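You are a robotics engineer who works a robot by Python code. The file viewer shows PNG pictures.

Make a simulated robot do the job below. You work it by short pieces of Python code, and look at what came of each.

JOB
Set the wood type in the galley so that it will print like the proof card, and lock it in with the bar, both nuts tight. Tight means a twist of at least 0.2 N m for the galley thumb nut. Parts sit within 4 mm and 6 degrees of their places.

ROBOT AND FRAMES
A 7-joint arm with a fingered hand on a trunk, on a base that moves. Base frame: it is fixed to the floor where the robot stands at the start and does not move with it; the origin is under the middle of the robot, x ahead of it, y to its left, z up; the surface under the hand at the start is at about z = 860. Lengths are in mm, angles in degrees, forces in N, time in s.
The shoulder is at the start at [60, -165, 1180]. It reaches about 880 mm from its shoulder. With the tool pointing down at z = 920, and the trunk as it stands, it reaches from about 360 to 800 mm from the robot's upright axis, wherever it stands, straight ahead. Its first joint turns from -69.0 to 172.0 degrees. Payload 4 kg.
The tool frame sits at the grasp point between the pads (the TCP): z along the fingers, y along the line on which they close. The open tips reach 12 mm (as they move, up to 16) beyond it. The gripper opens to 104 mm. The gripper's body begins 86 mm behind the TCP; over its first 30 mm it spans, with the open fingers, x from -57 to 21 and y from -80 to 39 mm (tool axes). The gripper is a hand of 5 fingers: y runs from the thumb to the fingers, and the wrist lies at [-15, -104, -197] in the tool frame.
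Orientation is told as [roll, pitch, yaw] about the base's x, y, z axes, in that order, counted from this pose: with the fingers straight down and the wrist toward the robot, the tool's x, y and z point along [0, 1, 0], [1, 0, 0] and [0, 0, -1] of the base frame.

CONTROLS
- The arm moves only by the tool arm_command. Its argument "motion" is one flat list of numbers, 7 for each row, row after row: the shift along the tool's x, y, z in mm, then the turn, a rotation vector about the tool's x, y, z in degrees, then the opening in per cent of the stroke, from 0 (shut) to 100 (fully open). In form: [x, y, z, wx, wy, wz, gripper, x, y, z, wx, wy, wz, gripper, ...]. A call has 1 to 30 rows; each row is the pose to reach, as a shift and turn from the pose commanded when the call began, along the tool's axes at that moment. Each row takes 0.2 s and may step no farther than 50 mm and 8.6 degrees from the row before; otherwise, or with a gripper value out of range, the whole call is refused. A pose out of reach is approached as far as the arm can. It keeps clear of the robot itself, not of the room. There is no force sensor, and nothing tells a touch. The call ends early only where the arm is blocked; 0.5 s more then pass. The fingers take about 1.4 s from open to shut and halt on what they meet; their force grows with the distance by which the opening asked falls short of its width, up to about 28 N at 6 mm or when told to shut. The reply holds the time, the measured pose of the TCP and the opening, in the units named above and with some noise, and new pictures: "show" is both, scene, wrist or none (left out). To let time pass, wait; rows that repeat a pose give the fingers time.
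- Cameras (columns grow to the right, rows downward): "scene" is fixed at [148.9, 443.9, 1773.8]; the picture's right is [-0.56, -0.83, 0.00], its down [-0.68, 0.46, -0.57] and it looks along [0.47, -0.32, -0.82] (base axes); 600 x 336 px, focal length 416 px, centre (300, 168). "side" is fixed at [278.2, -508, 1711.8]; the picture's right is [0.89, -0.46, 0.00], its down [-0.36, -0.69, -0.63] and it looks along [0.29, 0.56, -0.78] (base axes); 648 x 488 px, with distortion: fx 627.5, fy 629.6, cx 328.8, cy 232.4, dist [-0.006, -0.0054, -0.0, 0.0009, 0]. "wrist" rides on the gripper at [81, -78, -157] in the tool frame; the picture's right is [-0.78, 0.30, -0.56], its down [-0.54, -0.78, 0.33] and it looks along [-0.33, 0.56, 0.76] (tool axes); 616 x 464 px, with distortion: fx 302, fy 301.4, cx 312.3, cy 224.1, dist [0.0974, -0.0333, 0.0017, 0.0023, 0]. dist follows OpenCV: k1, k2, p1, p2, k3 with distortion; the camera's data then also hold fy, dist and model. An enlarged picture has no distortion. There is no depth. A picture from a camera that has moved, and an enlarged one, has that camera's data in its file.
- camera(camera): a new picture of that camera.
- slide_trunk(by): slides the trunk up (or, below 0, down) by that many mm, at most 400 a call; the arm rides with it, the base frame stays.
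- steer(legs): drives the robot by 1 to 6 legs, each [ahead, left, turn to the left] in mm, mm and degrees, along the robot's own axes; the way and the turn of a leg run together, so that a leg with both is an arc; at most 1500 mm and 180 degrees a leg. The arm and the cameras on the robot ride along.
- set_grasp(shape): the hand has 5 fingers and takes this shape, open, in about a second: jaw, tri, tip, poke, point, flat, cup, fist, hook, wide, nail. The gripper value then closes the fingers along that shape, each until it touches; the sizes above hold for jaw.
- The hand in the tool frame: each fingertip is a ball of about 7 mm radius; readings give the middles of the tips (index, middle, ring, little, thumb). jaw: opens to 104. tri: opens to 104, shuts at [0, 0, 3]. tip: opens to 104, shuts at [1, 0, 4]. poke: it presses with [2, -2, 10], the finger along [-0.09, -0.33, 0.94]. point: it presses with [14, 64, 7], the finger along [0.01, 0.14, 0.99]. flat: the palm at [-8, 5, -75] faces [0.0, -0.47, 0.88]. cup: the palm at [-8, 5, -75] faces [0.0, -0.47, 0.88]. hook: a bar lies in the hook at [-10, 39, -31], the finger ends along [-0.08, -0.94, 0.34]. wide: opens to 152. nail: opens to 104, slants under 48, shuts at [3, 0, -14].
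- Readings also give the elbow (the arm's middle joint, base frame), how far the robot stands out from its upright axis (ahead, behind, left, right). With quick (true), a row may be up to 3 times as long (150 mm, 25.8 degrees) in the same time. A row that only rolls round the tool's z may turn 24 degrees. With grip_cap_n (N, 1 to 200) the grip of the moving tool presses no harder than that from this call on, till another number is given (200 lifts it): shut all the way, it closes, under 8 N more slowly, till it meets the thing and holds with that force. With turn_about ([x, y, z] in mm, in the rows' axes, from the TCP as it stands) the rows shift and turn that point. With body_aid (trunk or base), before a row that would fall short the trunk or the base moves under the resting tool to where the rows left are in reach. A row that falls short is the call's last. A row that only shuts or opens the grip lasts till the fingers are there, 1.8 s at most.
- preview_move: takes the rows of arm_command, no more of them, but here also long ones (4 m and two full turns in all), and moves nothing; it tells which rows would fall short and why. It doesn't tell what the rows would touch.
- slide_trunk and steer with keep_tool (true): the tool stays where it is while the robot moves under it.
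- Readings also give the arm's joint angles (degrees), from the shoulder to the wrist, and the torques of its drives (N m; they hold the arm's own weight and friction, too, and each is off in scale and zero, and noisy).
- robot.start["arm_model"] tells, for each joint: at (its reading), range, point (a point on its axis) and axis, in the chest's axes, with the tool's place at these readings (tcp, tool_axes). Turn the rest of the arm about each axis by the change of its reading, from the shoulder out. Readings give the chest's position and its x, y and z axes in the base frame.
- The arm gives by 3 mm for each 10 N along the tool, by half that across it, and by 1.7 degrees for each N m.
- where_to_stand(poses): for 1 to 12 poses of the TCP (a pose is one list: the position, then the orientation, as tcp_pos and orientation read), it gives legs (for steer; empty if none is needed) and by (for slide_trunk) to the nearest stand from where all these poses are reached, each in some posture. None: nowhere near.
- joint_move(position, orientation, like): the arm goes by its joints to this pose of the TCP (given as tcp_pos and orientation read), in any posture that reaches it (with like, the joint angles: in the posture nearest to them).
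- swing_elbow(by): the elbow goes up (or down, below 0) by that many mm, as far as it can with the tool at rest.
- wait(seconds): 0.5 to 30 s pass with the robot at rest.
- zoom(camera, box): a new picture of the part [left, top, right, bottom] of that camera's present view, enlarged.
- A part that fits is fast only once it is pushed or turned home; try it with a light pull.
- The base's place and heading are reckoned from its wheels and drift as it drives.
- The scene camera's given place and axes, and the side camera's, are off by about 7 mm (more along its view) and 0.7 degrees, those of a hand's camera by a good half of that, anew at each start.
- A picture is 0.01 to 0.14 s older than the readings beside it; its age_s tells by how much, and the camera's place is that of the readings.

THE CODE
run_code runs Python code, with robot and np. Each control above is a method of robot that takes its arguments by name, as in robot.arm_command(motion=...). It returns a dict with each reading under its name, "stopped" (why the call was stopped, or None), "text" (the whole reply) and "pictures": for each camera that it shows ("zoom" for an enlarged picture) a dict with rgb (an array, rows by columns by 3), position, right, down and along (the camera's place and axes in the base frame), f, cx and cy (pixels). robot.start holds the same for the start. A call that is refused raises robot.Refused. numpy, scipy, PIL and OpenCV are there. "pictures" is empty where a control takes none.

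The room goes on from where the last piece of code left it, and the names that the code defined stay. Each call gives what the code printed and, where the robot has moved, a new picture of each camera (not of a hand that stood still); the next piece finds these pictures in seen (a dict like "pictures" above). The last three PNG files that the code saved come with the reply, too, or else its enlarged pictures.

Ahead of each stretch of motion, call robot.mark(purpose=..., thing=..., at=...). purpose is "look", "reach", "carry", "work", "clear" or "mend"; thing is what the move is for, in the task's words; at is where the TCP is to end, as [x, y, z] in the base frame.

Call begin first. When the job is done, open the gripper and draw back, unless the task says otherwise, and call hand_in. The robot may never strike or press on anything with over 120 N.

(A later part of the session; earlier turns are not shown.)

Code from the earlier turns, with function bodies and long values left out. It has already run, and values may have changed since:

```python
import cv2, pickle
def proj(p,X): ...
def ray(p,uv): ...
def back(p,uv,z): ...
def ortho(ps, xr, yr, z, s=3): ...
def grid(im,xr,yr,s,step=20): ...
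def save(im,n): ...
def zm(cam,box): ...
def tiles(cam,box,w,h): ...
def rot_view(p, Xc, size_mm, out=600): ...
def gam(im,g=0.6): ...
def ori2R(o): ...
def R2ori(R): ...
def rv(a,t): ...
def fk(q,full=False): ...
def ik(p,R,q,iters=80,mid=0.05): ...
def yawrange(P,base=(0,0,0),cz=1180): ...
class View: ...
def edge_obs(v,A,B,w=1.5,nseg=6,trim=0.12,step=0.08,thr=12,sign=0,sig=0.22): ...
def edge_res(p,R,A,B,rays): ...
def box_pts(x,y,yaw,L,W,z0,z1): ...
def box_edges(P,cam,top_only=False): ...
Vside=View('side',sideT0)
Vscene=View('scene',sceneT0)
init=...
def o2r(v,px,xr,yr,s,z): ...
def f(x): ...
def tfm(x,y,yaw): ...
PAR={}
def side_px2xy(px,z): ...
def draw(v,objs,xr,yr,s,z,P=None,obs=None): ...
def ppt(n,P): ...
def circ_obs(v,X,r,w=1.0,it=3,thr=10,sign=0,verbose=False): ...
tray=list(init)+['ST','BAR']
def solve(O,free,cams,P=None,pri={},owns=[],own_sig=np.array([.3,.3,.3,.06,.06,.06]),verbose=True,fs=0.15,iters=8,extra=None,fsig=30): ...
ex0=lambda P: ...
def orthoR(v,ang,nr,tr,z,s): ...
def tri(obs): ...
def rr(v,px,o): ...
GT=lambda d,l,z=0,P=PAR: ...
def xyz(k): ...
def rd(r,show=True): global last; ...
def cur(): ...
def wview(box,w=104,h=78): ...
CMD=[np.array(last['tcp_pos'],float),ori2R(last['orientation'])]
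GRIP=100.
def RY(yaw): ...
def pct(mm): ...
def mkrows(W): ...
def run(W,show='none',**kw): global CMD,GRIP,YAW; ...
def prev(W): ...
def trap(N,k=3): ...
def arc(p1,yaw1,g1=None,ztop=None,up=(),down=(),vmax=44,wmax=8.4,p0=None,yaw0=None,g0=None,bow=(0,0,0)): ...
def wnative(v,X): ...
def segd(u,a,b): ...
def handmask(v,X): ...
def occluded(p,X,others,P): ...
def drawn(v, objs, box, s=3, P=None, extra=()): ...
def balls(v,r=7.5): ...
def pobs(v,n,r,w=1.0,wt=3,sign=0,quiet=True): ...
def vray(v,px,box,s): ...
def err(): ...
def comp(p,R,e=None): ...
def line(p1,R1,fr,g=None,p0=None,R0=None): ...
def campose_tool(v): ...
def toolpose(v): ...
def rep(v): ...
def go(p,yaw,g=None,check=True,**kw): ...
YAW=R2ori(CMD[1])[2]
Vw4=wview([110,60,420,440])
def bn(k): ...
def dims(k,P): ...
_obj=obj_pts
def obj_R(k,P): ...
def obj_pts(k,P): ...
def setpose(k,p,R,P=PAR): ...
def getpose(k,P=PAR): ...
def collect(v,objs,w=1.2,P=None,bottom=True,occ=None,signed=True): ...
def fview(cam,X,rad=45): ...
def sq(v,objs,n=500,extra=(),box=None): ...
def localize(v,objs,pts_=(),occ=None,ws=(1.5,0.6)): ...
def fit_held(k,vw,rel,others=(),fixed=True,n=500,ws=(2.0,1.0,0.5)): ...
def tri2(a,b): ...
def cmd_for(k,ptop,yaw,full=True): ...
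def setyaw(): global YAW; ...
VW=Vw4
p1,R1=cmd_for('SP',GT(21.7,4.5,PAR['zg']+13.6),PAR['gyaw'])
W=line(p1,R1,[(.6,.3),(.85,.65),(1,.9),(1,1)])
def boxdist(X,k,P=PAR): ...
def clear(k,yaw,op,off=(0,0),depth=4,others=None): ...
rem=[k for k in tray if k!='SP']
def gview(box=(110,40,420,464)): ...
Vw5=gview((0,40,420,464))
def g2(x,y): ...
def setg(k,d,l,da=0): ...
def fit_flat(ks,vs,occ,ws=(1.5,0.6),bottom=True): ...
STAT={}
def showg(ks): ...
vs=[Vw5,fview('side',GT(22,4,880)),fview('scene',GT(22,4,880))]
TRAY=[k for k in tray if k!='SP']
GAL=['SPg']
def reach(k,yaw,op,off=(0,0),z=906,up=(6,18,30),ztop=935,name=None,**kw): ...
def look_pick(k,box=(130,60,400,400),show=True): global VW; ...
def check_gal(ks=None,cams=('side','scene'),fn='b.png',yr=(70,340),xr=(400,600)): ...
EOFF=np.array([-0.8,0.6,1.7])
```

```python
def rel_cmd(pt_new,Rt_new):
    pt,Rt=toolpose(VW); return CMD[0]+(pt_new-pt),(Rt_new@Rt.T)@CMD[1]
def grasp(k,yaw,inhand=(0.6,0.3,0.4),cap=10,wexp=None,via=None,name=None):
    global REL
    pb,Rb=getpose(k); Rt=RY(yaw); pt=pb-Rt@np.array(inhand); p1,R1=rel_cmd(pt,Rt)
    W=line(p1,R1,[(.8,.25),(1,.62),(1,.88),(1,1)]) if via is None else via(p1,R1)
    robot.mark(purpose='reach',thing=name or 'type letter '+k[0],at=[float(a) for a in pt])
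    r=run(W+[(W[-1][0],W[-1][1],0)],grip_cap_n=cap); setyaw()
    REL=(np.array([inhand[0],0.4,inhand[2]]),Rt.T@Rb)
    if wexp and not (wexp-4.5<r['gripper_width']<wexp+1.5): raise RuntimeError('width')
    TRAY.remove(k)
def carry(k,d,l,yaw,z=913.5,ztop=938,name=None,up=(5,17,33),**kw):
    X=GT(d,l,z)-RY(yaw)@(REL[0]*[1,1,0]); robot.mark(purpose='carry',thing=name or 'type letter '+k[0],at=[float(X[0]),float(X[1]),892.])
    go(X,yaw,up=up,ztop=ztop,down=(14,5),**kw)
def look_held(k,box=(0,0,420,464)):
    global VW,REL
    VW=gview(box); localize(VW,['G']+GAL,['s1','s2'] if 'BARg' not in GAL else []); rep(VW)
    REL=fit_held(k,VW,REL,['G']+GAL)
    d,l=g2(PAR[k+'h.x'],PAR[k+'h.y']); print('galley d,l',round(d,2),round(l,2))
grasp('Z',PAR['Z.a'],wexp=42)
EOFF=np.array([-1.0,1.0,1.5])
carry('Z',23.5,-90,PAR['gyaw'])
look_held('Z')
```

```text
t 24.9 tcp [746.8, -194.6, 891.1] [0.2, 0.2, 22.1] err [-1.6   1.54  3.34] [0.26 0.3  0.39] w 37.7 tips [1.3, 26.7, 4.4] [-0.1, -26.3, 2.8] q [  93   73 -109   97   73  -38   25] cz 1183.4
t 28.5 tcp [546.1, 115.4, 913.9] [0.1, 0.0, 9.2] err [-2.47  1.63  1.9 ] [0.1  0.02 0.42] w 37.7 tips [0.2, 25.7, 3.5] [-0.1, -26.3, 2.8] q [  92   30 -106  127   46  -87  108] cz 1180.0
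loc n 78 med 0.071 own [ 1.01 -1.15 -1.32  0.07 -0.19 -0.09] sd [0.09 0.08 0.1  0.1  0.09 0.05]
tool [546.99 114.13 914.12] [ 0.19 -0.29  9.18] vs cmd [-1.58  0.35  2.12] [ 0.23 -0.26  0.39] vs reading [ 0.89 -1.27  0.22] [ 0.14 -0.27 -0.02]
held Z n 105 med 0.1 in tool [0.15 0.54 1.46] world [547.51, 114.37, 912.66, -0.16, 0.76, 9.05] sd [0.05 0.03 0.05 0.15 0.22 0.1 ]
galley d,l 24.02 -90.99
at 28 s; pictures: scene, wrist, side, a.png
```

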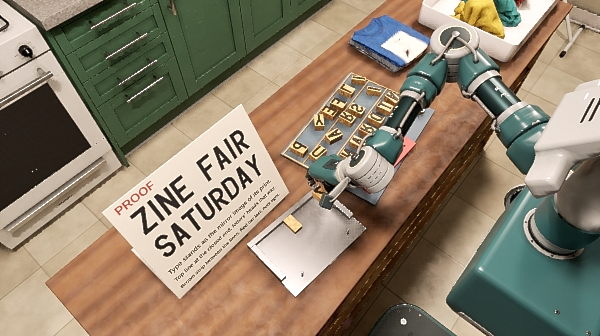

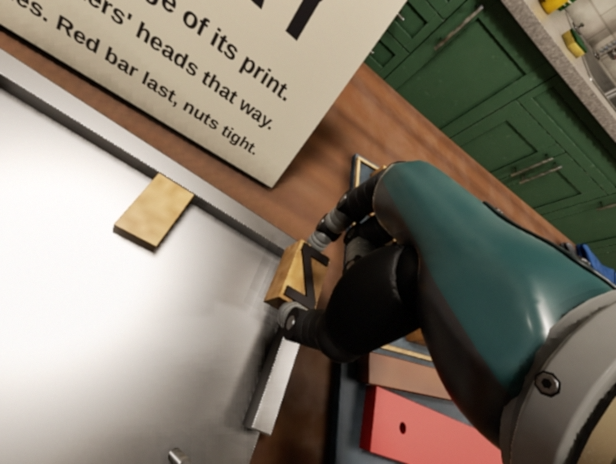

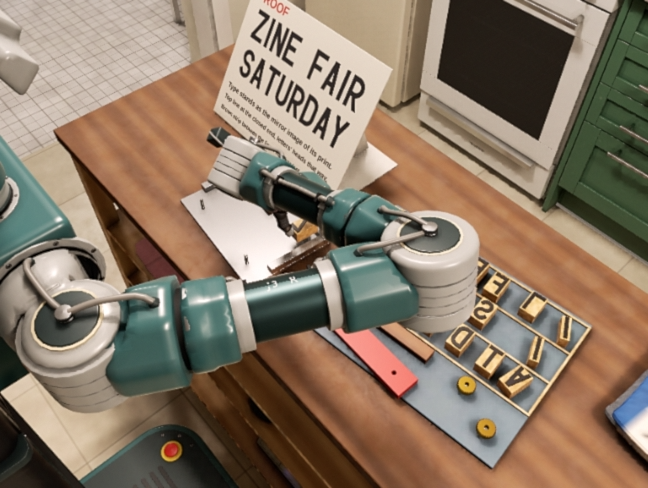

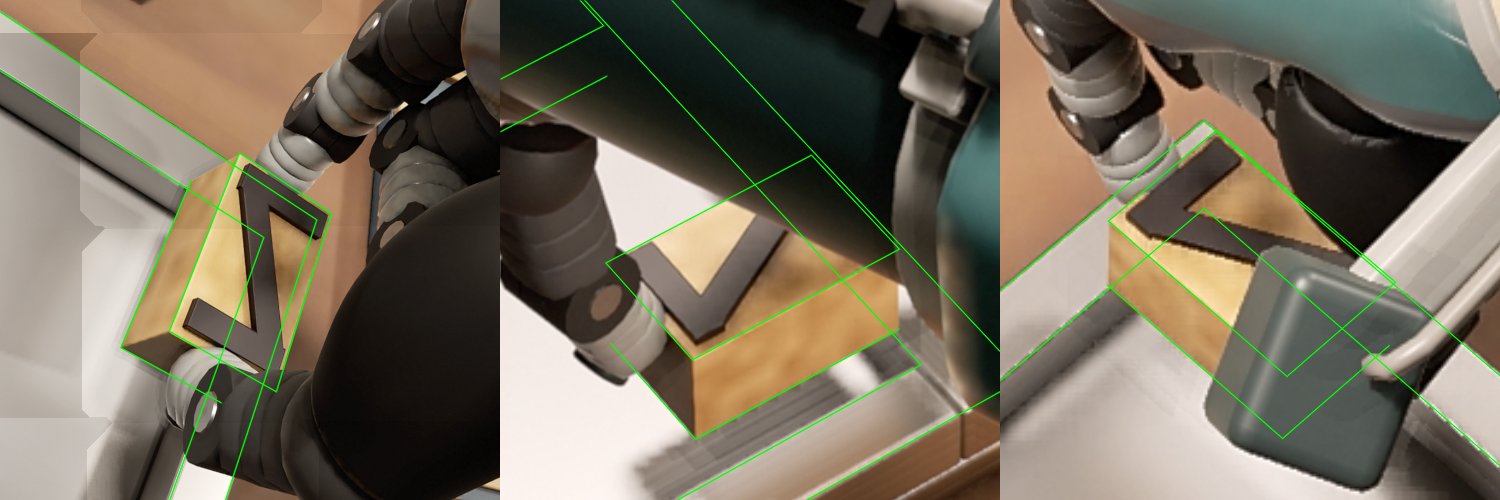

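```python
def place(k,d,l,op,slide=(0.8,1.0),drop=None,name=None,obst=None,full=True):
    # slide: the part comes down this far (depth, lateral) off its place and is then moved in
    h=dims(k,PAR)[2]; obst=PAR['zw'] if obst is None else obst
    if drop is None: drop=max(0,obst+0.3+11.0-REL[0][2]-h-PAR['zg'])
    zt=PAR['zg']+h+drop; print('drop',round(drop,2))
    p1,R1=cmd_for(k,GT(d,l,zt),PAR['gyaw'],full); o=GT(slide[0],slide[1])-GT(0,0)
    W=line(p1+o,R1,[(.85,.2),(1,.52),(1,.82)])+[(p1+o*0.6,R1,GRIP),(p1,R1,GRIP)]
    robot.mark(purpose='carry',thing=name or 'type letter '+k[0],at=[float(a) for a in p1+EOFF])
    run(W+[(p1,R1,pct(op))]); setyaw(); setg(k,d,l); GAL.append(k+'g')
place('Z',21.5,-92.1,49)
EOFF=np.array([-0.3,0.3,1.5])
reach('I1',PAR['I1.a'],47)
look_pick('I1'); check_gal()
```

```text
drop 2.88
t 30.9 tcp [549.4, 113.8, 893.2] [0.2, -0.9, 9.2] err [-1.82  0.74  2.91] [ 0.06 -0.13  0.39] w 49.4 tips [0.0, 31.7, 3.4] [0.8, -32.0, 2.5] q [  91   30 -109  126   42  -85  110] cz 1181.4
t 34.7 tcp [760.1, -237.8, 906.6] [0.3, -0.1, 39.0] err [ 0.19 -0.29  2.1 ] [ 0.3   0.11 -0.22] w 47.4 tips [-0.2, 30.1, 4.4] [-0.3, -30.7, 2.8] q [  92   74 -106   85  106  -41  -22] cz 1182.9
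loc n 210 med 0.037 own [ 1.   -1.57 -1.69 -0.1   0.   -0.06] sd [0.05 0.03 0.09 0.04 0.06 0.02]
tool [ 760.05 -238.    906.  ] [ 0.39 -0.1  39.17] vs cmd [ 0.14 -0.49  1.5 ] [ 0.36  0.17 -0.05] vs reading [-0.05 -0.2  -0.6 ] [0.07 0.06 0.17]
I1 in tool [ 0.77  0.13 17.5 ] dyaw -0.3513503211735909
SPg depth 0.54..42.52 lat -7.70..16.19 yaw 0.04 (48, np.float64(0.08))
Zg depth -0.01..41.97 lat -102.96..-77.02 yaw 1.21 (42, np.float64(0.08))
at 35 s; pictures: scene, wrist, side, a.png, b.png
```

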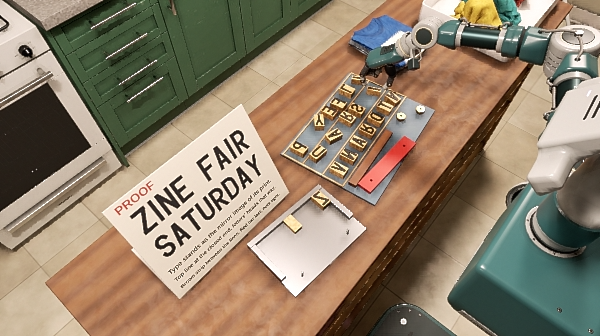

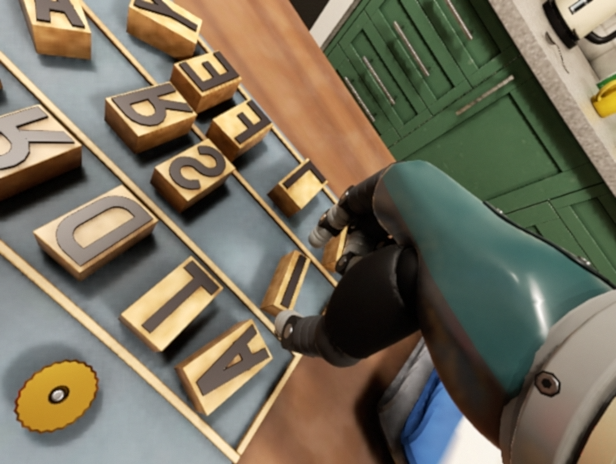

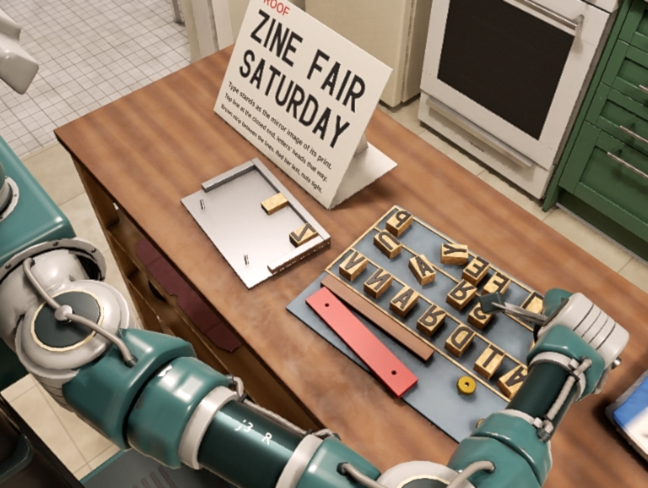

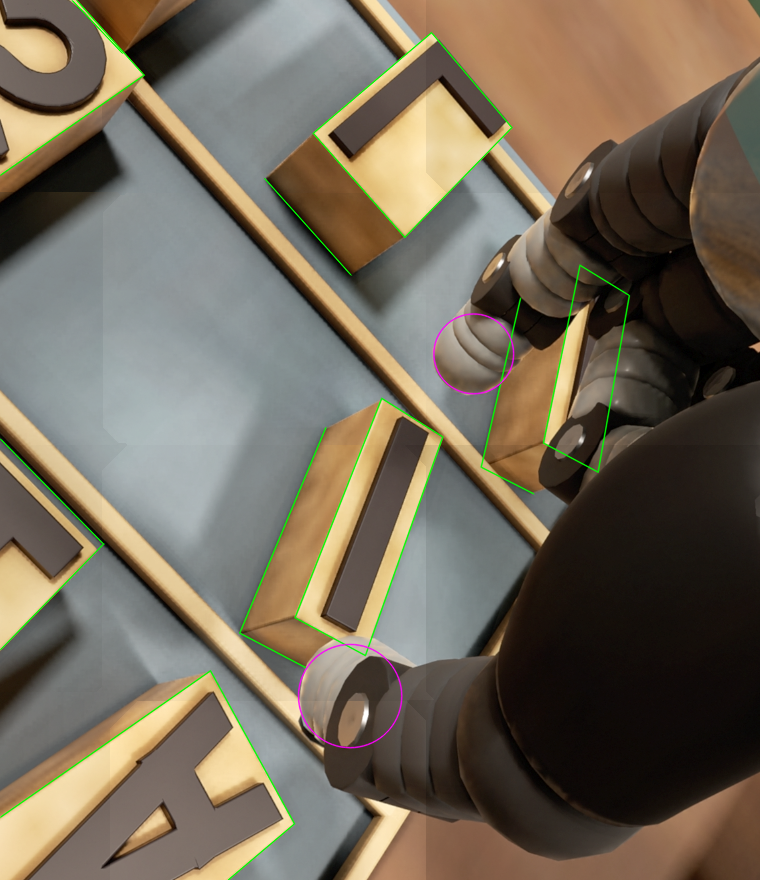

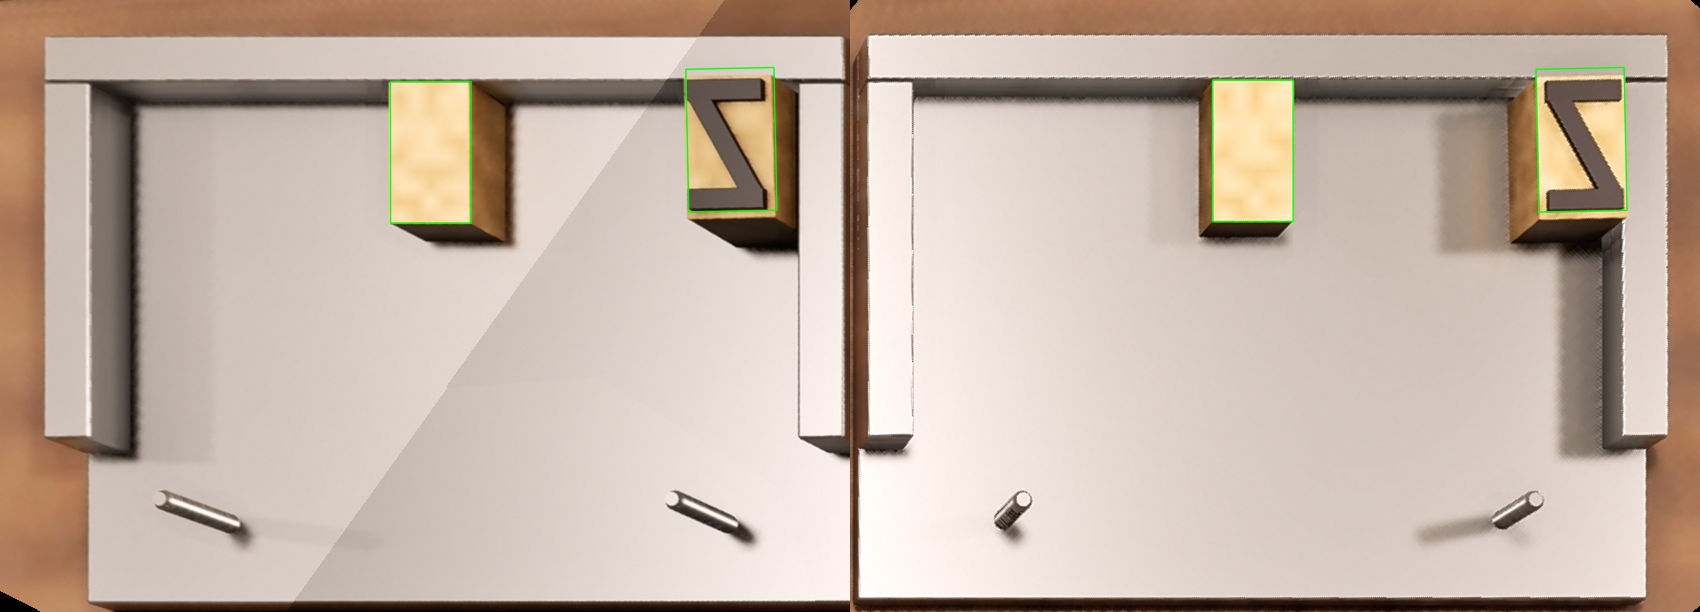

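```python
PAR0=dict(PAR); HG=1.5; GS=5
def woodness(im):
    im=np.nan_to_num(im); return 1/(1+np.exp(-((im[...,0]-im[...,2])-(14+0.14*im[...,0]))/4))
def face_grid(k,P,mu,mv,dz=HG):
    c,R=getpose(k,P); L,W_,h=42,(14 if k[0]=='I' else 26),0
    u=np.arange(L/2+mu,-L/2-mu-1e-6,-1/GS)[:,None]; v=np.arange(W_/2+mv,-W_/2-mv-1e-6,-1/GS)[None,:]
    return c+np.stack([u+0*v,v+0*u,dz+0*(u+v)],-1)@R.T
GLY={}
for k in init:
    if k=='SP': continue
    w=np.maximum(woodness(Vside.sample(face_grid(k,PAR0,0,0))),woodness(Vscene.sample(face_grid(k,PAR0,0,0))))
    g=(1-w); g[:5]=0;g[-5:]=0;g[:,:5]=0;g[:,-5:]=0; GLY[k]=cv2.morphologyEx(g.astype(np.float32),cv2.MORPH_OPEN,np.ones((5,5)))
save((255*np.hstack([np.pad(GLY[k],4,constant_values=.5) for k in GLY])).astype(np.uint8)[::2,::2],'a.png')
def gmatch(k,vs,m=5,angs=np.arange(-7,7.1,1.0),P=PAR):
    c,R=getpose(k,P); G=np.pad(GLY[bn(k)],2*GS); H,W_=G.shape; face=np.pad(np.ones_like(GLY[bn(k)]),2*GS); face=cv2.erode(face,np.ones((5,5))); S=[]
    for v in vs:
        X=face_grid(k,P,m+2,m+2); im=v.sample(X); obs=woodness(im).astype(np.float32)
        d=R.T@(c-v.pose()[0]); sh=d[:2]/d[2]*HG*GS   # image shift of points HG lower (rows, cols)
        T=lambda a,f: cv2.warpAffine(a,np.float32([[1,0,-sh[1]*f],[0,1,-sh[0]*f]]),(W_,H))
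        ex=np.max([T(G,f) for f in np.linspace(0,1,6)],0); mk=np.maximum(T(face,1),cv2.erode(G,np.ones((3,3)))); sc=[]
        for a in angs:
            M=cv2.getRotationMatrix2D(((W_-1)/2,(H-1)/2),a,1); t=cv2.warpAffine(1-ex,M,(W_,H)); mm=cv2.warpAffine(mk,M,(W_,H))
            sc.append((cv2.matchTemplate(obs**2,mm,cv2.TM_CCORR)-2*cv2.matchTemplate(obs,t*mm,cv2.TM_CCORR)+(t*t*mm).sum())/mm.sum())
        S.append(np.array(sc))
    q=[float(s.min()) for s in S]; use=[s for s,a in zip(S,q) if a<max(0.09,min(q)*1.01)]; s=sum(use); i=np.array(np.unravel_index(s.argmin(),s.shape)); f=i.astype(float)
    for ax in range(3):
        if 0<i[ax]<s.shape[ax]-1:
            e=np.eye(3,dtype=int)[ax]; a,b,cc=s[tuple(i-e)],s[tuple(i)],s[tuple(i+e)]; f[ax]+=0.5*(a-cc)/(a-2*b+cc+1e-12)
    if min(q)>0.16: return np.round(q,3),None
    dlt=R@[m-f[1]/GS,m-f[2]/GS,0]; P[k+'.x']+=dlt[0]; P[k+'.y']+=dlt[1]; da=np.interp(f[0],np.arange(len(angs)),angs); P[k+'.a']+=da
    return np.round(q,3),np.r_[R.T@dlt,da].round(2)
for k in('T','D','R1','E','S'):
    Pt=dict(PAR); Pt[k+'.x']+=1.5; Pt[k+'.a']+=2; print(k,gmatch(k,[VW],P=Pt),[round(Pt[k+e]-PAR[k+e],2) for e in('.x','.y','.a')])
def galviews(cams=('side','scene')): return [View(c,tiles(c,*{'side':([175,150,340,292],108,81),'scene':([243,180,372,302],100,56)}[c])) for c in cams]
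def galpic(vs,fn='b.png',s=3.4,lines=True):
    ims=[]
    for v in vs:
        p,R=v.pose(); z=PAR['zg']+20.8
        d=np.arange(-20,160,1/s)[:,None]; l=np.arange(125,-125,-1/s)[None,:]; c,sn=np.cos(np.radians(PAR['gyaw'])),np.sin(np.radians(PAR['gyaw']))
        X=np.stack([PAR['gx']-d*c-l*sn,PAR['gy']-d*sn+l*c,z+0*(d+l)],-1); im=np.nan_to_num(v.sample(X)).astype(np.uint8)
        def px(X):
            e=X-p; Y=p+e*(z-p[2])/e[2]; a,b=g2(Y[0],Y[1]); return int((125-b)*s*16),int((a+20)*s*16)
        for k in (GAL if lines else []):
            Q=obj_pts(k,PAR)
            for i in range(4): cv2.line(im,px(Q[i]),px(Q[(i+1)%4]),(0,255,0),1,cv2.LINE_AA,4)
        ims.append(im)
    save(np.hstack(ims),fn)
def check_gal(cams=('side','scene'),fn='b.png',vs=None):
    vs=vs or galviews(cams)
    for k in GAL:
        if bn(k) in GLY: STAT[k]=gmatch(k,vs)
    rest=[k for k in GAL if bn(k) not in GLY]
    if rest: fit_flat(rest,vs,GAL+['G'],bottom=False)
    showg(GAL); galpic(vs,fn); return vs
vs=check_gal()
for v in vs:
    Pt=dict(PAR); print(gmatch('Zg',[v],P=Pt))
```

```text
T (array([0.03]), array([-2.35,  0.52,  0.  , -2.  ])) [np.float64(-0.86), np.float64(-0.48), np.float64(-0.0)]
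D (array([0.45]), None) [1.5, 0.0, 2.0]
R1 (array([0.08]), array([ 0.43, -0.9 ,  0.  , -1.95])) [np.float64(0.78), np.float64(0.69), np.float64(0.05)]
E (array([0.11]), array([-0.36,  0.96,  0.  , -2.21])) [np.float64(0.79), np.float64(0.73), np.float64(-0.21)]
S (array([0.05]), array([-0.66,  0.71,  0.  , -2.03])) [np.float64(0.61), np.float64(0.39), np.float64(-0.03)]
SPg depth 0.54..42.52 lat -7.70..16.19 yaw 0.04 (48, np.float64(0.08))
Zg depth 1.80..43.78 lat -102.49..-76.55 yaw 1.33 (array([0.01, 0.01]), array([-1.8 ,  0.51,  0.  ,  0.12]))
(array([0.01]), array([0.03, 0.41, 0.  , 0.08]))
(array([0.01]), array([-0.09, -0.9 ,  0.  , -0.14]))
at 35 s; pictures: a.png, b.png
```

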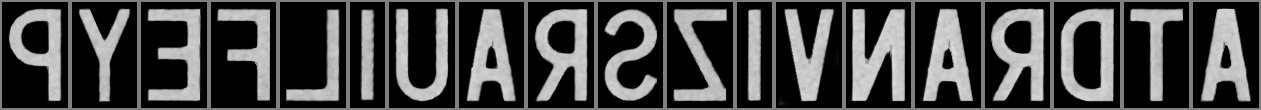

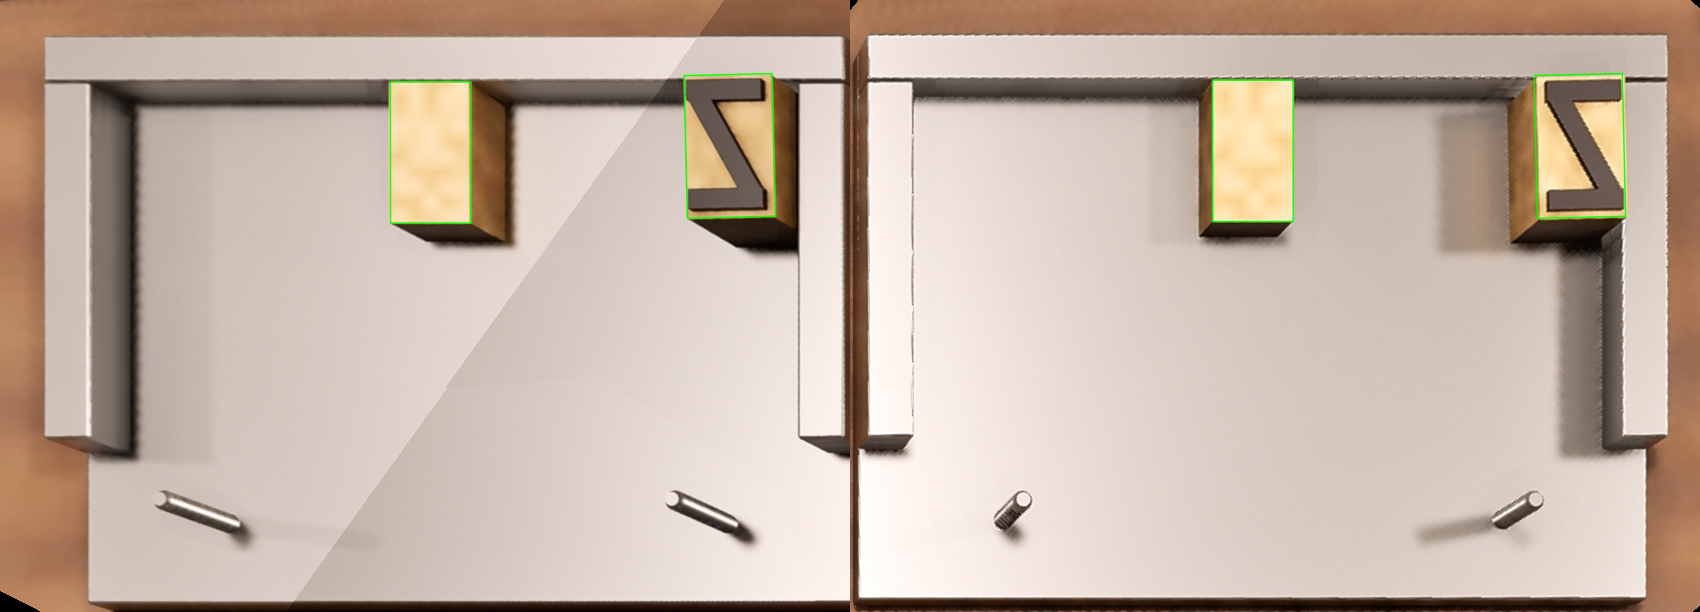

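```python
def mkgly():
    for k in init:
        if k=='SP': continue
        w=np.maximum(woodness(Vside.sample(face_grid(k,PAR0,0,0))),woodness(Vscene.sample(face_grid(k,PAR0,0,0))))
        g=np.clip((1-w)/0.8,0,1); g[:5]=0;g[-5:]=0;g[:,:5]=0;g[:,-5:]=0; GLY[k]=cv2.morphologyEx(g.astype(np.float32),cv2.MORPH_OPEN,np.ones((5,5)))
_fg=face_grid
def face_grid(k,P,mu,mv): return _fg(k,P,mu,mv,HG)
for HG in(1.5,2.0,2.5):
    mkgly(); print('HG',HG)
    for v in vs:
        Pt=dict(PAR); print(' Zg',v.cam,gmatch('Zg',[v],P=Pt))
    for k in('S','R1','A3'):
        print(' ',k,[gmatch(k,[v],P=dict(PAR)) for v in(Vside,Vscene,VW)])
```

```text
HG 1.5
 Zg side (array([0.01]), array([0.04, 0.42, 0.  , 0.07]))
 Zg scene (array([0.02]), array([-0.09, -0.9 ,  0.  , -0.14]))
  S [(array([0.01]), array([ 0.52,  0.16,  0.  , -0.2 ])), (array([0.05]), array([ 0.24, -0.51,  0.  ,  0.15])), (array([0.04]), array([ 0.71,  0.16,  0.  , -0.04]))]
  R1 [(array([0.01]), array([-0.55, -0.24,  0.  , -0.15])), (array([0.06]), array([-0.31,  0.67,  0.  ,  0.31])), (array([0.07]), array([-0.94, -0.48,  0.  ,  0.23]))]
  A3 [(array([0.01]), array([-0.35, -0.2 ,  0.  , -0.29])), (array([0.05]), array([-0.18,  0.36,  0.  , -0.86])), (array([0.05]), array([-0.19,  0.21,  0.  , -0.08]))]
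HG 2.0
 Zg side (array([0.01]), array([ 0.14,  0.15,  0.  , -0.02]))
 Zg scene (array([0.03]), array([ 0.02, -1.04,  0.  , -0.24]))
  S [(array([0.02]), array([ 0.48, -0.15,  0.  , -0.34])), (array([0.06]), array([ 0.26, -0.58,  0.  , -0.  ])), (array([0.03]), array([ 0.67, -0.05,  0.  , -0.15]))]
  R1 [(array([0.02]), array([-0.52,  0.09,  0.  , -0.37])), (array([0.07]), array([-0.45,  0.76,  0.  ,  0.59])), (array([0.06]), array([-0.82, -0.15,  0.  , -0.04]))]
  A3 [(array([0.02]), array([-0.33,  0.03,  0.  , -0.36])), (array([0.06]), array([-0.18,  0.37,  0.  , -0.9 ])), (array([0.06]), array([-0.27,  0.26,  0.  , -0.12]))]
HG 2.5
 Zg side (array([0.02]), array([ 0.18, -0.21,  0.  ,  0.17]))
 Zg scene (array([0.04]), array([ 0.14, -1.08,  0.  , -0.14]))
  S [(array([0.03]), array([ 0.49, -0.35,  0.  , -0.6 ])), (array([0.05]), array([ 0.33, -0.62,  0.  ,  0.04])), (array([0.04]), array([ 0.67, -0.26,  0.  , -0.67]))]
  R1 [(array([0.02]), array([-0.58,  0.26,  0.  , -0.5 ])), (array([0.06]), array([-0.45,  0.62,  0.  ,  0.25])), (array([0.06]), array([-0.84,  0.04,  0.  ,  0.08]))]
  A3 [(array([0.02]), array([-0.37,  0.18,  0.  , -0.54])), (array([0.06]), array([-0.21,  0.33,  0.  , -0.79])), (array([0.08]), array([-0.36,  0.2 ,  0.  , -0.06]))]
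at 35 s; pictures: none, as the robot has not moved
```

```python
def gmatch(k,vs,m=5,angs=np.arange(-7,7.1,1.0),P=PAR):
    c,R=getpose(k,P); G=np.pad(GLY[bn(k)],2*GS); H,W_=G.shape; face=np.pad(np.ones_like(GLY[bn(k)]),2*GS); face=cv2.erode(face,np.ones((5,5))); S=[]
    for v in vs:
        X=face_grid(k,P,m+2,m+2); im=v.sample(X); obs=woodness(im).astype(np.float32); obs=np.clip((obs-0.2)/0.8,0,1)
        d=R.T@(c-v.pose()[0]); sh=d[:2]/d[2]*HG*GS
        T=lambda a,f: cv2.warpAffine(a,np.float32([[1,0,-sh[1]*f],[0,1,-sh[0]*f]]),(W_,H))
        mk=np.maximum(T(face,1),cv2.erode(G,np.ones((3,3)))); sc=[]
        for a in angs:
            M=cv2.getRotationMatrix2D(((W_-1)/2,(H-1)/2),a,1); t=cv2.warpAffine(1-G,M,(W_,H)); mm=cv2.warpAffine(mk,M,(W_,H))
            sc.append((cv2.matchTemplate(obs**2,mm,cv2.TM_CCORR)-2*cv2.matchTemplate(obs,t*mm,cv2.TM_CCORR)+(t*t*mm).sum())/mm.sum())
        S.append(np.array(sc))
    q=[float(s.min()) for s in S]; use=[s for s,a in zip(S,q) if a<max(0.07,min(q)*1.01)]; s=sum(use); i=np.array(np.unravel_index(s.argmin(),s.shape)); f=i.astype(float)
    for ax in range(3):
        if 0<i[ax]<s.shape[ax]-1:
            e=np.eye(3,dtype=int)[ax]; a,b,cc=s[tuple(i-e)],s[tuple(i)],s[tuple(i+e)]; f[ax]+=0.5*(a-cc)/(a-2*b+cc+1e-12)
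    if min(q)>0.14: return np.round(q,3),None
    dlt=R@[m-f[1]/GS,m-f[2]/GS,0]; P[k+'.x']+=dlt[0]; P[k+'.y']+=dlt[1]; da=np.interp(f[0],np.arange(len(angs)),angs); P[k+'.a']+=da
    return np.round(q,3),np.r_[(R.T@dlt)[:2],da].round(2)
def mkgly():
    for k in init:
        if k=='SP': continue
        w=woodness(Vside.sample(face_grid(k,PAR0,0,0)))
        g=np.clip((1-w)/0.8,0,1); g[:7]=0;g[-7:]=0;g[:,:7]=0;g[:,-7:]=0; GLY[k]=cv2.morphologyEx(g.astype(np.float32),cv2.MORPH_OPEN,np.ones((5,5)))
for HG in(1.0,1.5,2.0):
    mkgly(); print('HG',HG)
    print(' Zg',[gmatch('Zg',[v],P=dict(PAR))[1] for v in vs])
    for k in('S','R1','A3'):
        print(' ',k,[gmatch(k,[v],P=dict(PAR)) for v in(Vside,Vscene,VW)])
```

```text
HG 1.0
 Zg [array([-0.34,  0.32,  0.23]), array([-0.6 , -0.91,  0.16])]
  S [(array([0.]), array([-0.  , -0.  ,  0.01])), (array([0.05]), array([-0.25, -0.4 ,  0.53])), (array([0.05]), array([ 0.2 ,  0.08, -0.45]))]
  R1 [(array([0.]), array([ 0.  , -0.  , -0.01])), (array([0.03]), array([0.15, 0.58, 0.01])), (array([0.09]), array([-0.44, -0.2 ,  0.46]))]
  A3 [(array([0.]), array([ 0.  ,  0.  , -0.01])), (array([0.02]), array([ 0.19,  0.3 , -0.83])), (array([0.06]), array([-0.02,  0.24, -0.23]))]
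HG 1.5
 Zg [array([-0.21,  0.12,  0.19]), array([-0.4 , -0.61,  0.31])]
  S [(array([0.]), array([-0.  , -0.  ,  0.01])), (array([0.04]), array([-0.08,  0.07,  0.6 ])), (array([0.04]), array([ 0.23,  0.03, -0.17]))]
  R1 [(array([0.]), array([ 0.  , -0.  , -0.01])), (array([0.03]), array([ 0.04,  0.04, -0.29])), (array([0.08]), array([-0.44, -0.12,  0.27]))]
  A3 [(array([0.]), array([-0.  ,  0.  , -0.01])), (array([0.02]), array([ 0.2 , -0.16, -0.59])), (array([0.05]), array([-0.05,  0.07, -0.26]))]
HG 2.0
 Zg [array([-0.15, -0.2 ,  0.13]), array([-0.29, -0.31,  0.28])]
  S [(array([0.]), array([-0.  , -0.  ,  0.01])), (array([0.04]), array([0.08, 0.56, 0.61])), (array([0.04]), array([ 0.26, -0.02, -0.05]))]
  R1 [(array([0.]), array([ 0., -0., -0.])), (array([0.03]), array([-0.11, -0.49, -0.09])), (array([0.08]), array([-0.46, -0.  ,  0.48]))]
  A3 [(array([0.]), array([ 0.  ,  0.  , -0.01])), (array([0.02]), array([ 0.17, -0.62, -0.18])), (array([0.05]), array([-0.07, -0.13, -0.24]))]
at 35 s; pictures: none, as the robot has not moved
```

```python
HG=1.5; mkgly(); PAR['zf']=867.8
def obj_pts(k,P):
    if k=='G': return _obj(k,P)
    L,W_,h=dims(k,P)
    if k+'.z' in P: return box_pts(0,0,0,L,W_,-h,0)@obj_R(k,P).T+[P[k+'.x'],P[k+'.y'],P[k+'.z']]
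    z0=P['zf'] if k.endswith('g') else P['zt']; return box_pts(P[k+'.x'],P[k+'.y'],P[k+'.a'],L,W_,z0,z0+h)
print(gmatch('Zg',vs))
for k in('SPg','Zg'):
    Pt=dict(PAR); O=sum([collect(v,[k],0.6,occ=GAL+['G'],bottom=False) for v in vs],[]); s=solve(O,[k+'.x',k+'.y',k+'.a','zf'],[],P=Pt); print(k,Pt['zf'],s['sd'],g2(Pt[k+'.x'],Pt[k+'.y']))
for k in TRAY:
    if k in('T','L','A3','D','I2'):
        Pt=dict(PAR); r=gmatch(k,[VW],P=Pt); print(k,r)
```

```text
(array([0.01, 0.01]), array([-0.57, -0.34,  0.21]))
n 48 med 0.023 frac>0.4 0.0 prior 0.0 it 1
SPg 867.633748788048 [0.05 0.03 0.18 0.06] (np.float64(21.678451060744766), np.float64(4.30112631525998))
n 52 med 0.04 frac>0.4 0.12 prior 0.0 it 1
Zg 867.8391886657384 [0.05 0.03 0.19 0.06] (np.float64(23.397998514847153), np.float64(-89.86455589540827))
L (array([0.02]), array([-0.33, -0.02,  0.05]))
I2 (array([0.24]), None)
D (array([0.46]), None)
T (array([0.03]), array([-1.06, -0.11,  0.08]))
A3 (array([0.05]), array([-0.05,  0.07, -0.26]))
at 35 s; pictures: none, as the robot has not moved
```

```python
PAR['zf']=867.75; ZW=881.6; print(gmatch('T',[VW]),gmatch('L',[VW]),gmatch('Zg',vs))
grasp('I1',PAR['I1.a'],inhand=(0.3,0.3,0.2),cap=8,wexp=42)
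EOFF=np.array([-1.5,0.5,2.0]); EYAW=0.38
carry('I1',23,-68,PAR['gyaw'],grip_cap_n=4)
look_held('I1')
```

```text
(array([0.03]), array([-1.06, -0.11,  0.08])) (array([0.02]), array([-0.33, -0.02,  0.05])) (array([0.01, 0.01]), array([ 0.04,  0.02, -0.01]))
t 36.7 tcp [757.4, -235.4, 889.2] [-0.2, 0.3, 39.6] err [-2.03  1.75  1.99] [0.02 0.28 0.03] w 37.4 tips [0.0, 24.7, 4.5] [0.0, -26.7, 2.3] q [  90   74 -107   84  105  -38  -22] cz 1182.9
Traceback (most recent call last):
  File "code37", line 3, in <module>
    grasp('I1',PAR['I1.a'],inhand=(0.3,0.3,0.2),cap=8,wexp=42)
    ~~~~~^^^^^^^^^^^^^^^^^^^^^^^^^^^^^^^^^^^^^^^^^^^^^^^^^^^^^
  File "code31", line 11, in grasp
    if wexp and not (wexp-4.5<r['gripper_width']<wexp+1.5): raise RuntimeError('width')
                                                            ^^^^^^^^^^^^^^^^^^^^^^^^^^^
RuntimeError: width
at 37 s; pictures: scene, wrist, side
```

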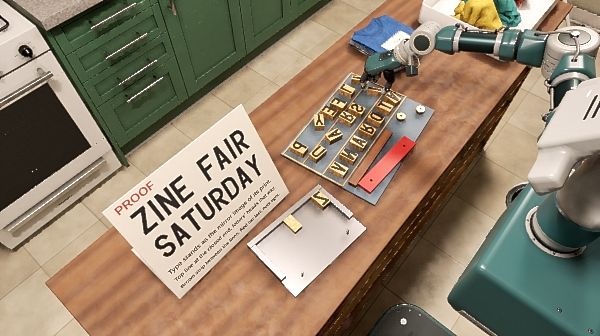

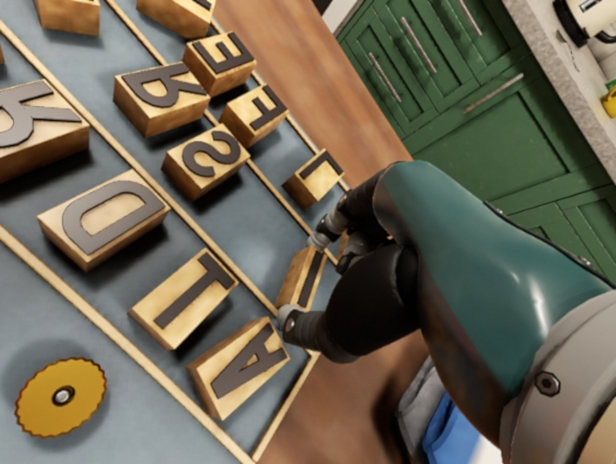

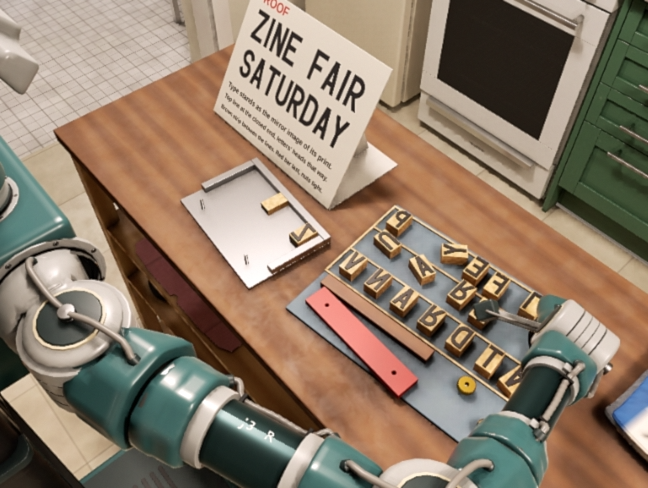

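```python
TRAY.remove('I1')
VW=gview((130,60,400,400)); localize(VW,[k for k in TRAY if k in('T','A3','S','F','L','R1','E','D')],occ=TRAY); rep(VW)
REL=fit_held('I1',VW,REL,[])
print([PAR['I1'+e] for e in('.x','.y','.a')])
```

```text
loc n 194 med 0.045 own [-0.35 -0.67 -0.41 -0.12  0.01 -0.08] sd [0.04 0.02 0.1  0.05 0.06 0.02]
tool [ 758.11 -236.53  888.3 ] [-0.22  0.24 39.72] vs cmd [-1.33  0.61  1.09] [0.04 0.22 0.14] vs reading [ 0.71 -1.13 -0.9 ] [ 0.02 -0.06  0.12]
held I1 n 76 med 0.08 in tool [-1.36 -0.89 -0.24] world [758.29, -238.15, 888.55, -0.15, -0.55, 40.31] sd [0.07 0.05 0.08 0.19 0.28 0.2 ]
[759.6120378205269, -237.21374940100395, 39.522681271903764]
at 37 s; pictures: a.png
```

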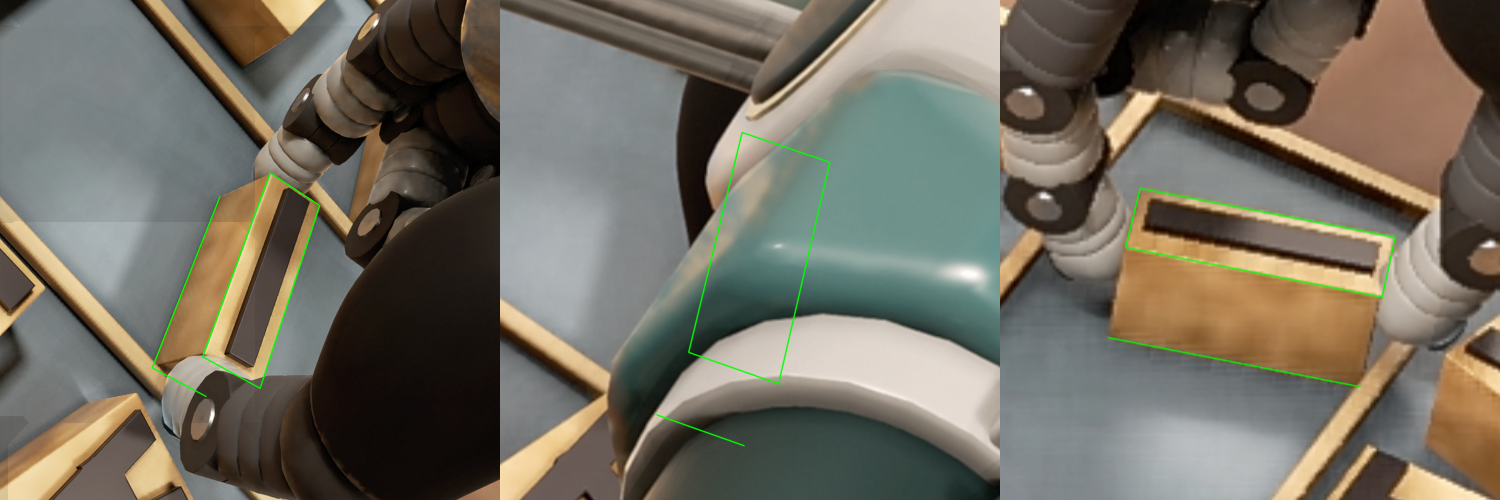

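```python
ERRS=[]
def grasp(k,yaw,inhand=(0.3,0.3,0.2),cap=8,wexp=None,via=None,name=None,shift=(0,0,0)):
    global REL
    pb,Rb=getpose(k); Rt=RY(yaw); pt=pb-Rt@np.array(inhand); p1,R1=rel_cmd(pt,Rt); p1=p1+shift
    W=line(p1,R1,[(.8,.25),(1,.62),(1,.88),(1,1)]) if via is None else via(p1,R1)
    robot.mark(purpose='reach',thing=name or 'type letter '+k[0],at=[float(a) for a in pt])
    r=run(W+[(W[-1][0],W[-1][1],0)],grip_cap_n=cap); setyaw()
    REL=(np.array([inhand[0],0.0,inhand[2]]),Rt.T@Rb); TRAY.remove(k)
    if wexp and not (wexp-6<r['gripper_width']<wexp+1.5): raise RuntimeError('width')
EOFF=np.array([-1.5,0.5,2.0]); EYAW=0.38
carry('I1',23,-67.5,PAR['gyaw'],grip_cap_n=4)
look_held('I1')
```

```text
t 41.0 tcp [545.4, 140.7, 912.8] [0.2, 0.0, 9.2] err [-1.58  2.    1.3 ] [0.2  0.03 0.5 ] w 37.1 tips [0.0, 24.7, 4.5] [0.2, -27.9, 2.8] q [  94   25 -107  124   49  -87  110] cz 1177.7
loc n 84 med 0.09 own [ 0.81 -0.18  0.22  0.19  0.07  0.1 ] sd [0.12 0.06 0.11 0.07 0.1  0.05]
tool [545.74 139.43 913.21] [ 0.41 -0.09  9.27] vs cmd [-1.25  0.72  1.71] [ 0.42 -0.02  0.56] vs reading [ 0.34 -1.27  0.41] [ 0.22 -0.05  0.07]
held I1 n 97 med 0.1 in tool [-1.25 -1.06 -0.45] world [544.9, 138.02, 913.64, 0.07, -0.07, 9.42] sd [0.06 0.03 0.05 0.16 0.22 0.14]
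galley d,l 22.87 -67.22
at 41 s; pictures: scene, wrist, side, a.png
```

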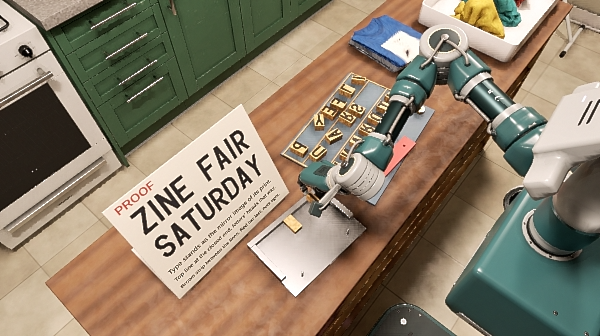

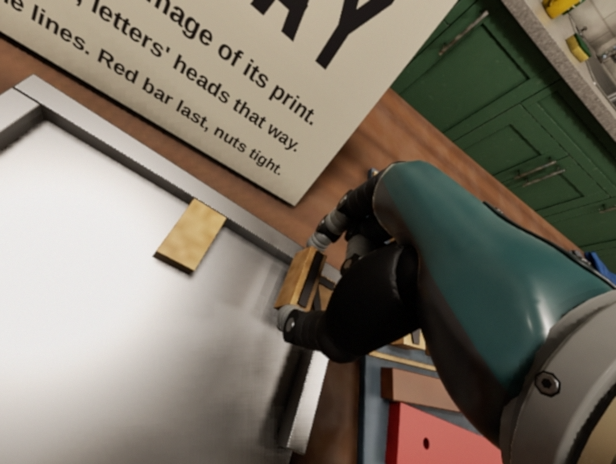

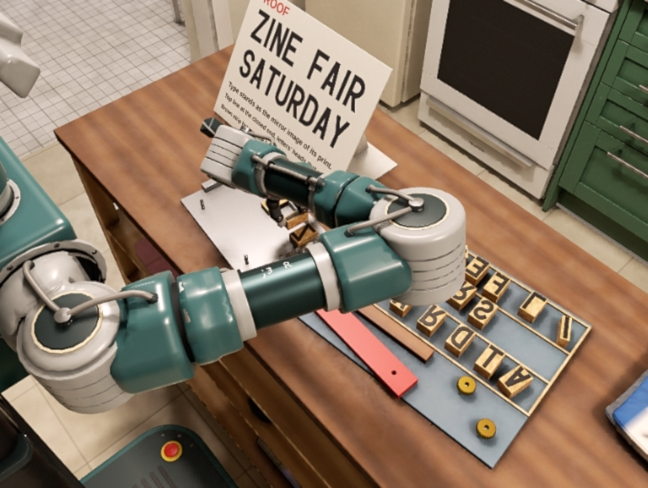

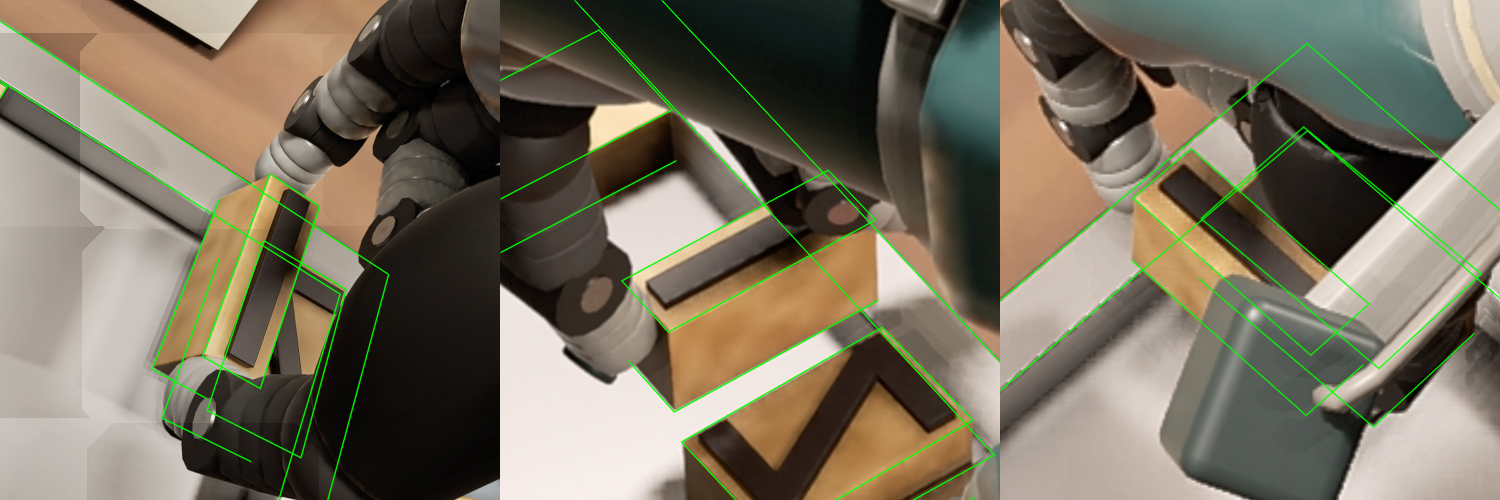

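```python
def lower(k,d,l,slide=(0.8,2.0),drop=None,name=None,obst=None,full=True,release=None,**kw):
    h=dims(k,PAR)[2]; obst=ZW if obst is None else obst
    if drop is None: drop=max(0,obst+0.5+11.0-REL[0][2]-h-PAR['zf'])
    zt=PAR['zf']+h+drop; print('drop',round(drop,2))
    p1,R1=cmd_for(k,GT(d,l,zt),PAR['gyaw'],full); o=GT(slide[0],slide[1])-GT(0,0)
    W=line(p1+o,R1,[(.85,.2),(1,.52),(1,.82)])+[(p1+o*0.85+[0,0,0.6],R1,GRIP),(p1+o*0.35,R1,GRIP),(p1,R1,GRIP)]
    if release: W+=[(p1,R1,pct(a)) for a in release]
    robot.mark(purpose='carry',thing=name or 'type letter '+k[0],at=[float(a) for a in p1+EOFF])
    run(W,**kw); setyaw()
    if release: setg(k,d,l); GAL.append(k+'g')
lower('I1',21.7,-72.3,slide=(0.8,4.0))
PAR['Zg.x'],PAR['Zg.y']=GT(23.4,-92.3)[:2]; PAR['Zg.a']=PAR['gyaw']
look_held('I1')
```

```text
drop 4.97
t 42.5 tcp [547.3, 135.3, 894.2] [0.3, -0.2, 8.7] err [-1.65  1.43  2.8 ] [ 0.4  -0.21  0.34] w 37.2 tips [0.0, 24.7, 4.5] [0.2, -27.9, 2.8] q [  92   26 -108  123   45  -86  111] cz 1177.8
loc n 79 med 0.08 own [ 1.2  -0.17 -0.63 -0.01 -0.01 -0.04] sd [0.11 0.04 0.11 0.1  0.11 0.07]
tool [547.06 136.35 893.72] [ 0.43 -0.11  8.69] vs cmd [-1.89  2.48  2.32] [ 0.51 -0.1   0.33] vs reading [-0.24  1.05 -0.48] [ 0.11  0.11 -0.01]
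held I1 n 83 med 0.13 in tool [-1.41 -1.12 -0.37] world [546.17, 134.78, 894.07, 0.79, -1.07, 8.81] sd [0.07 0.03 0.06 0.18 0.31 0.18]
galley d,l 22.13 -70.62
at 43 s; pictures: scene, wrist, side, a.png
```

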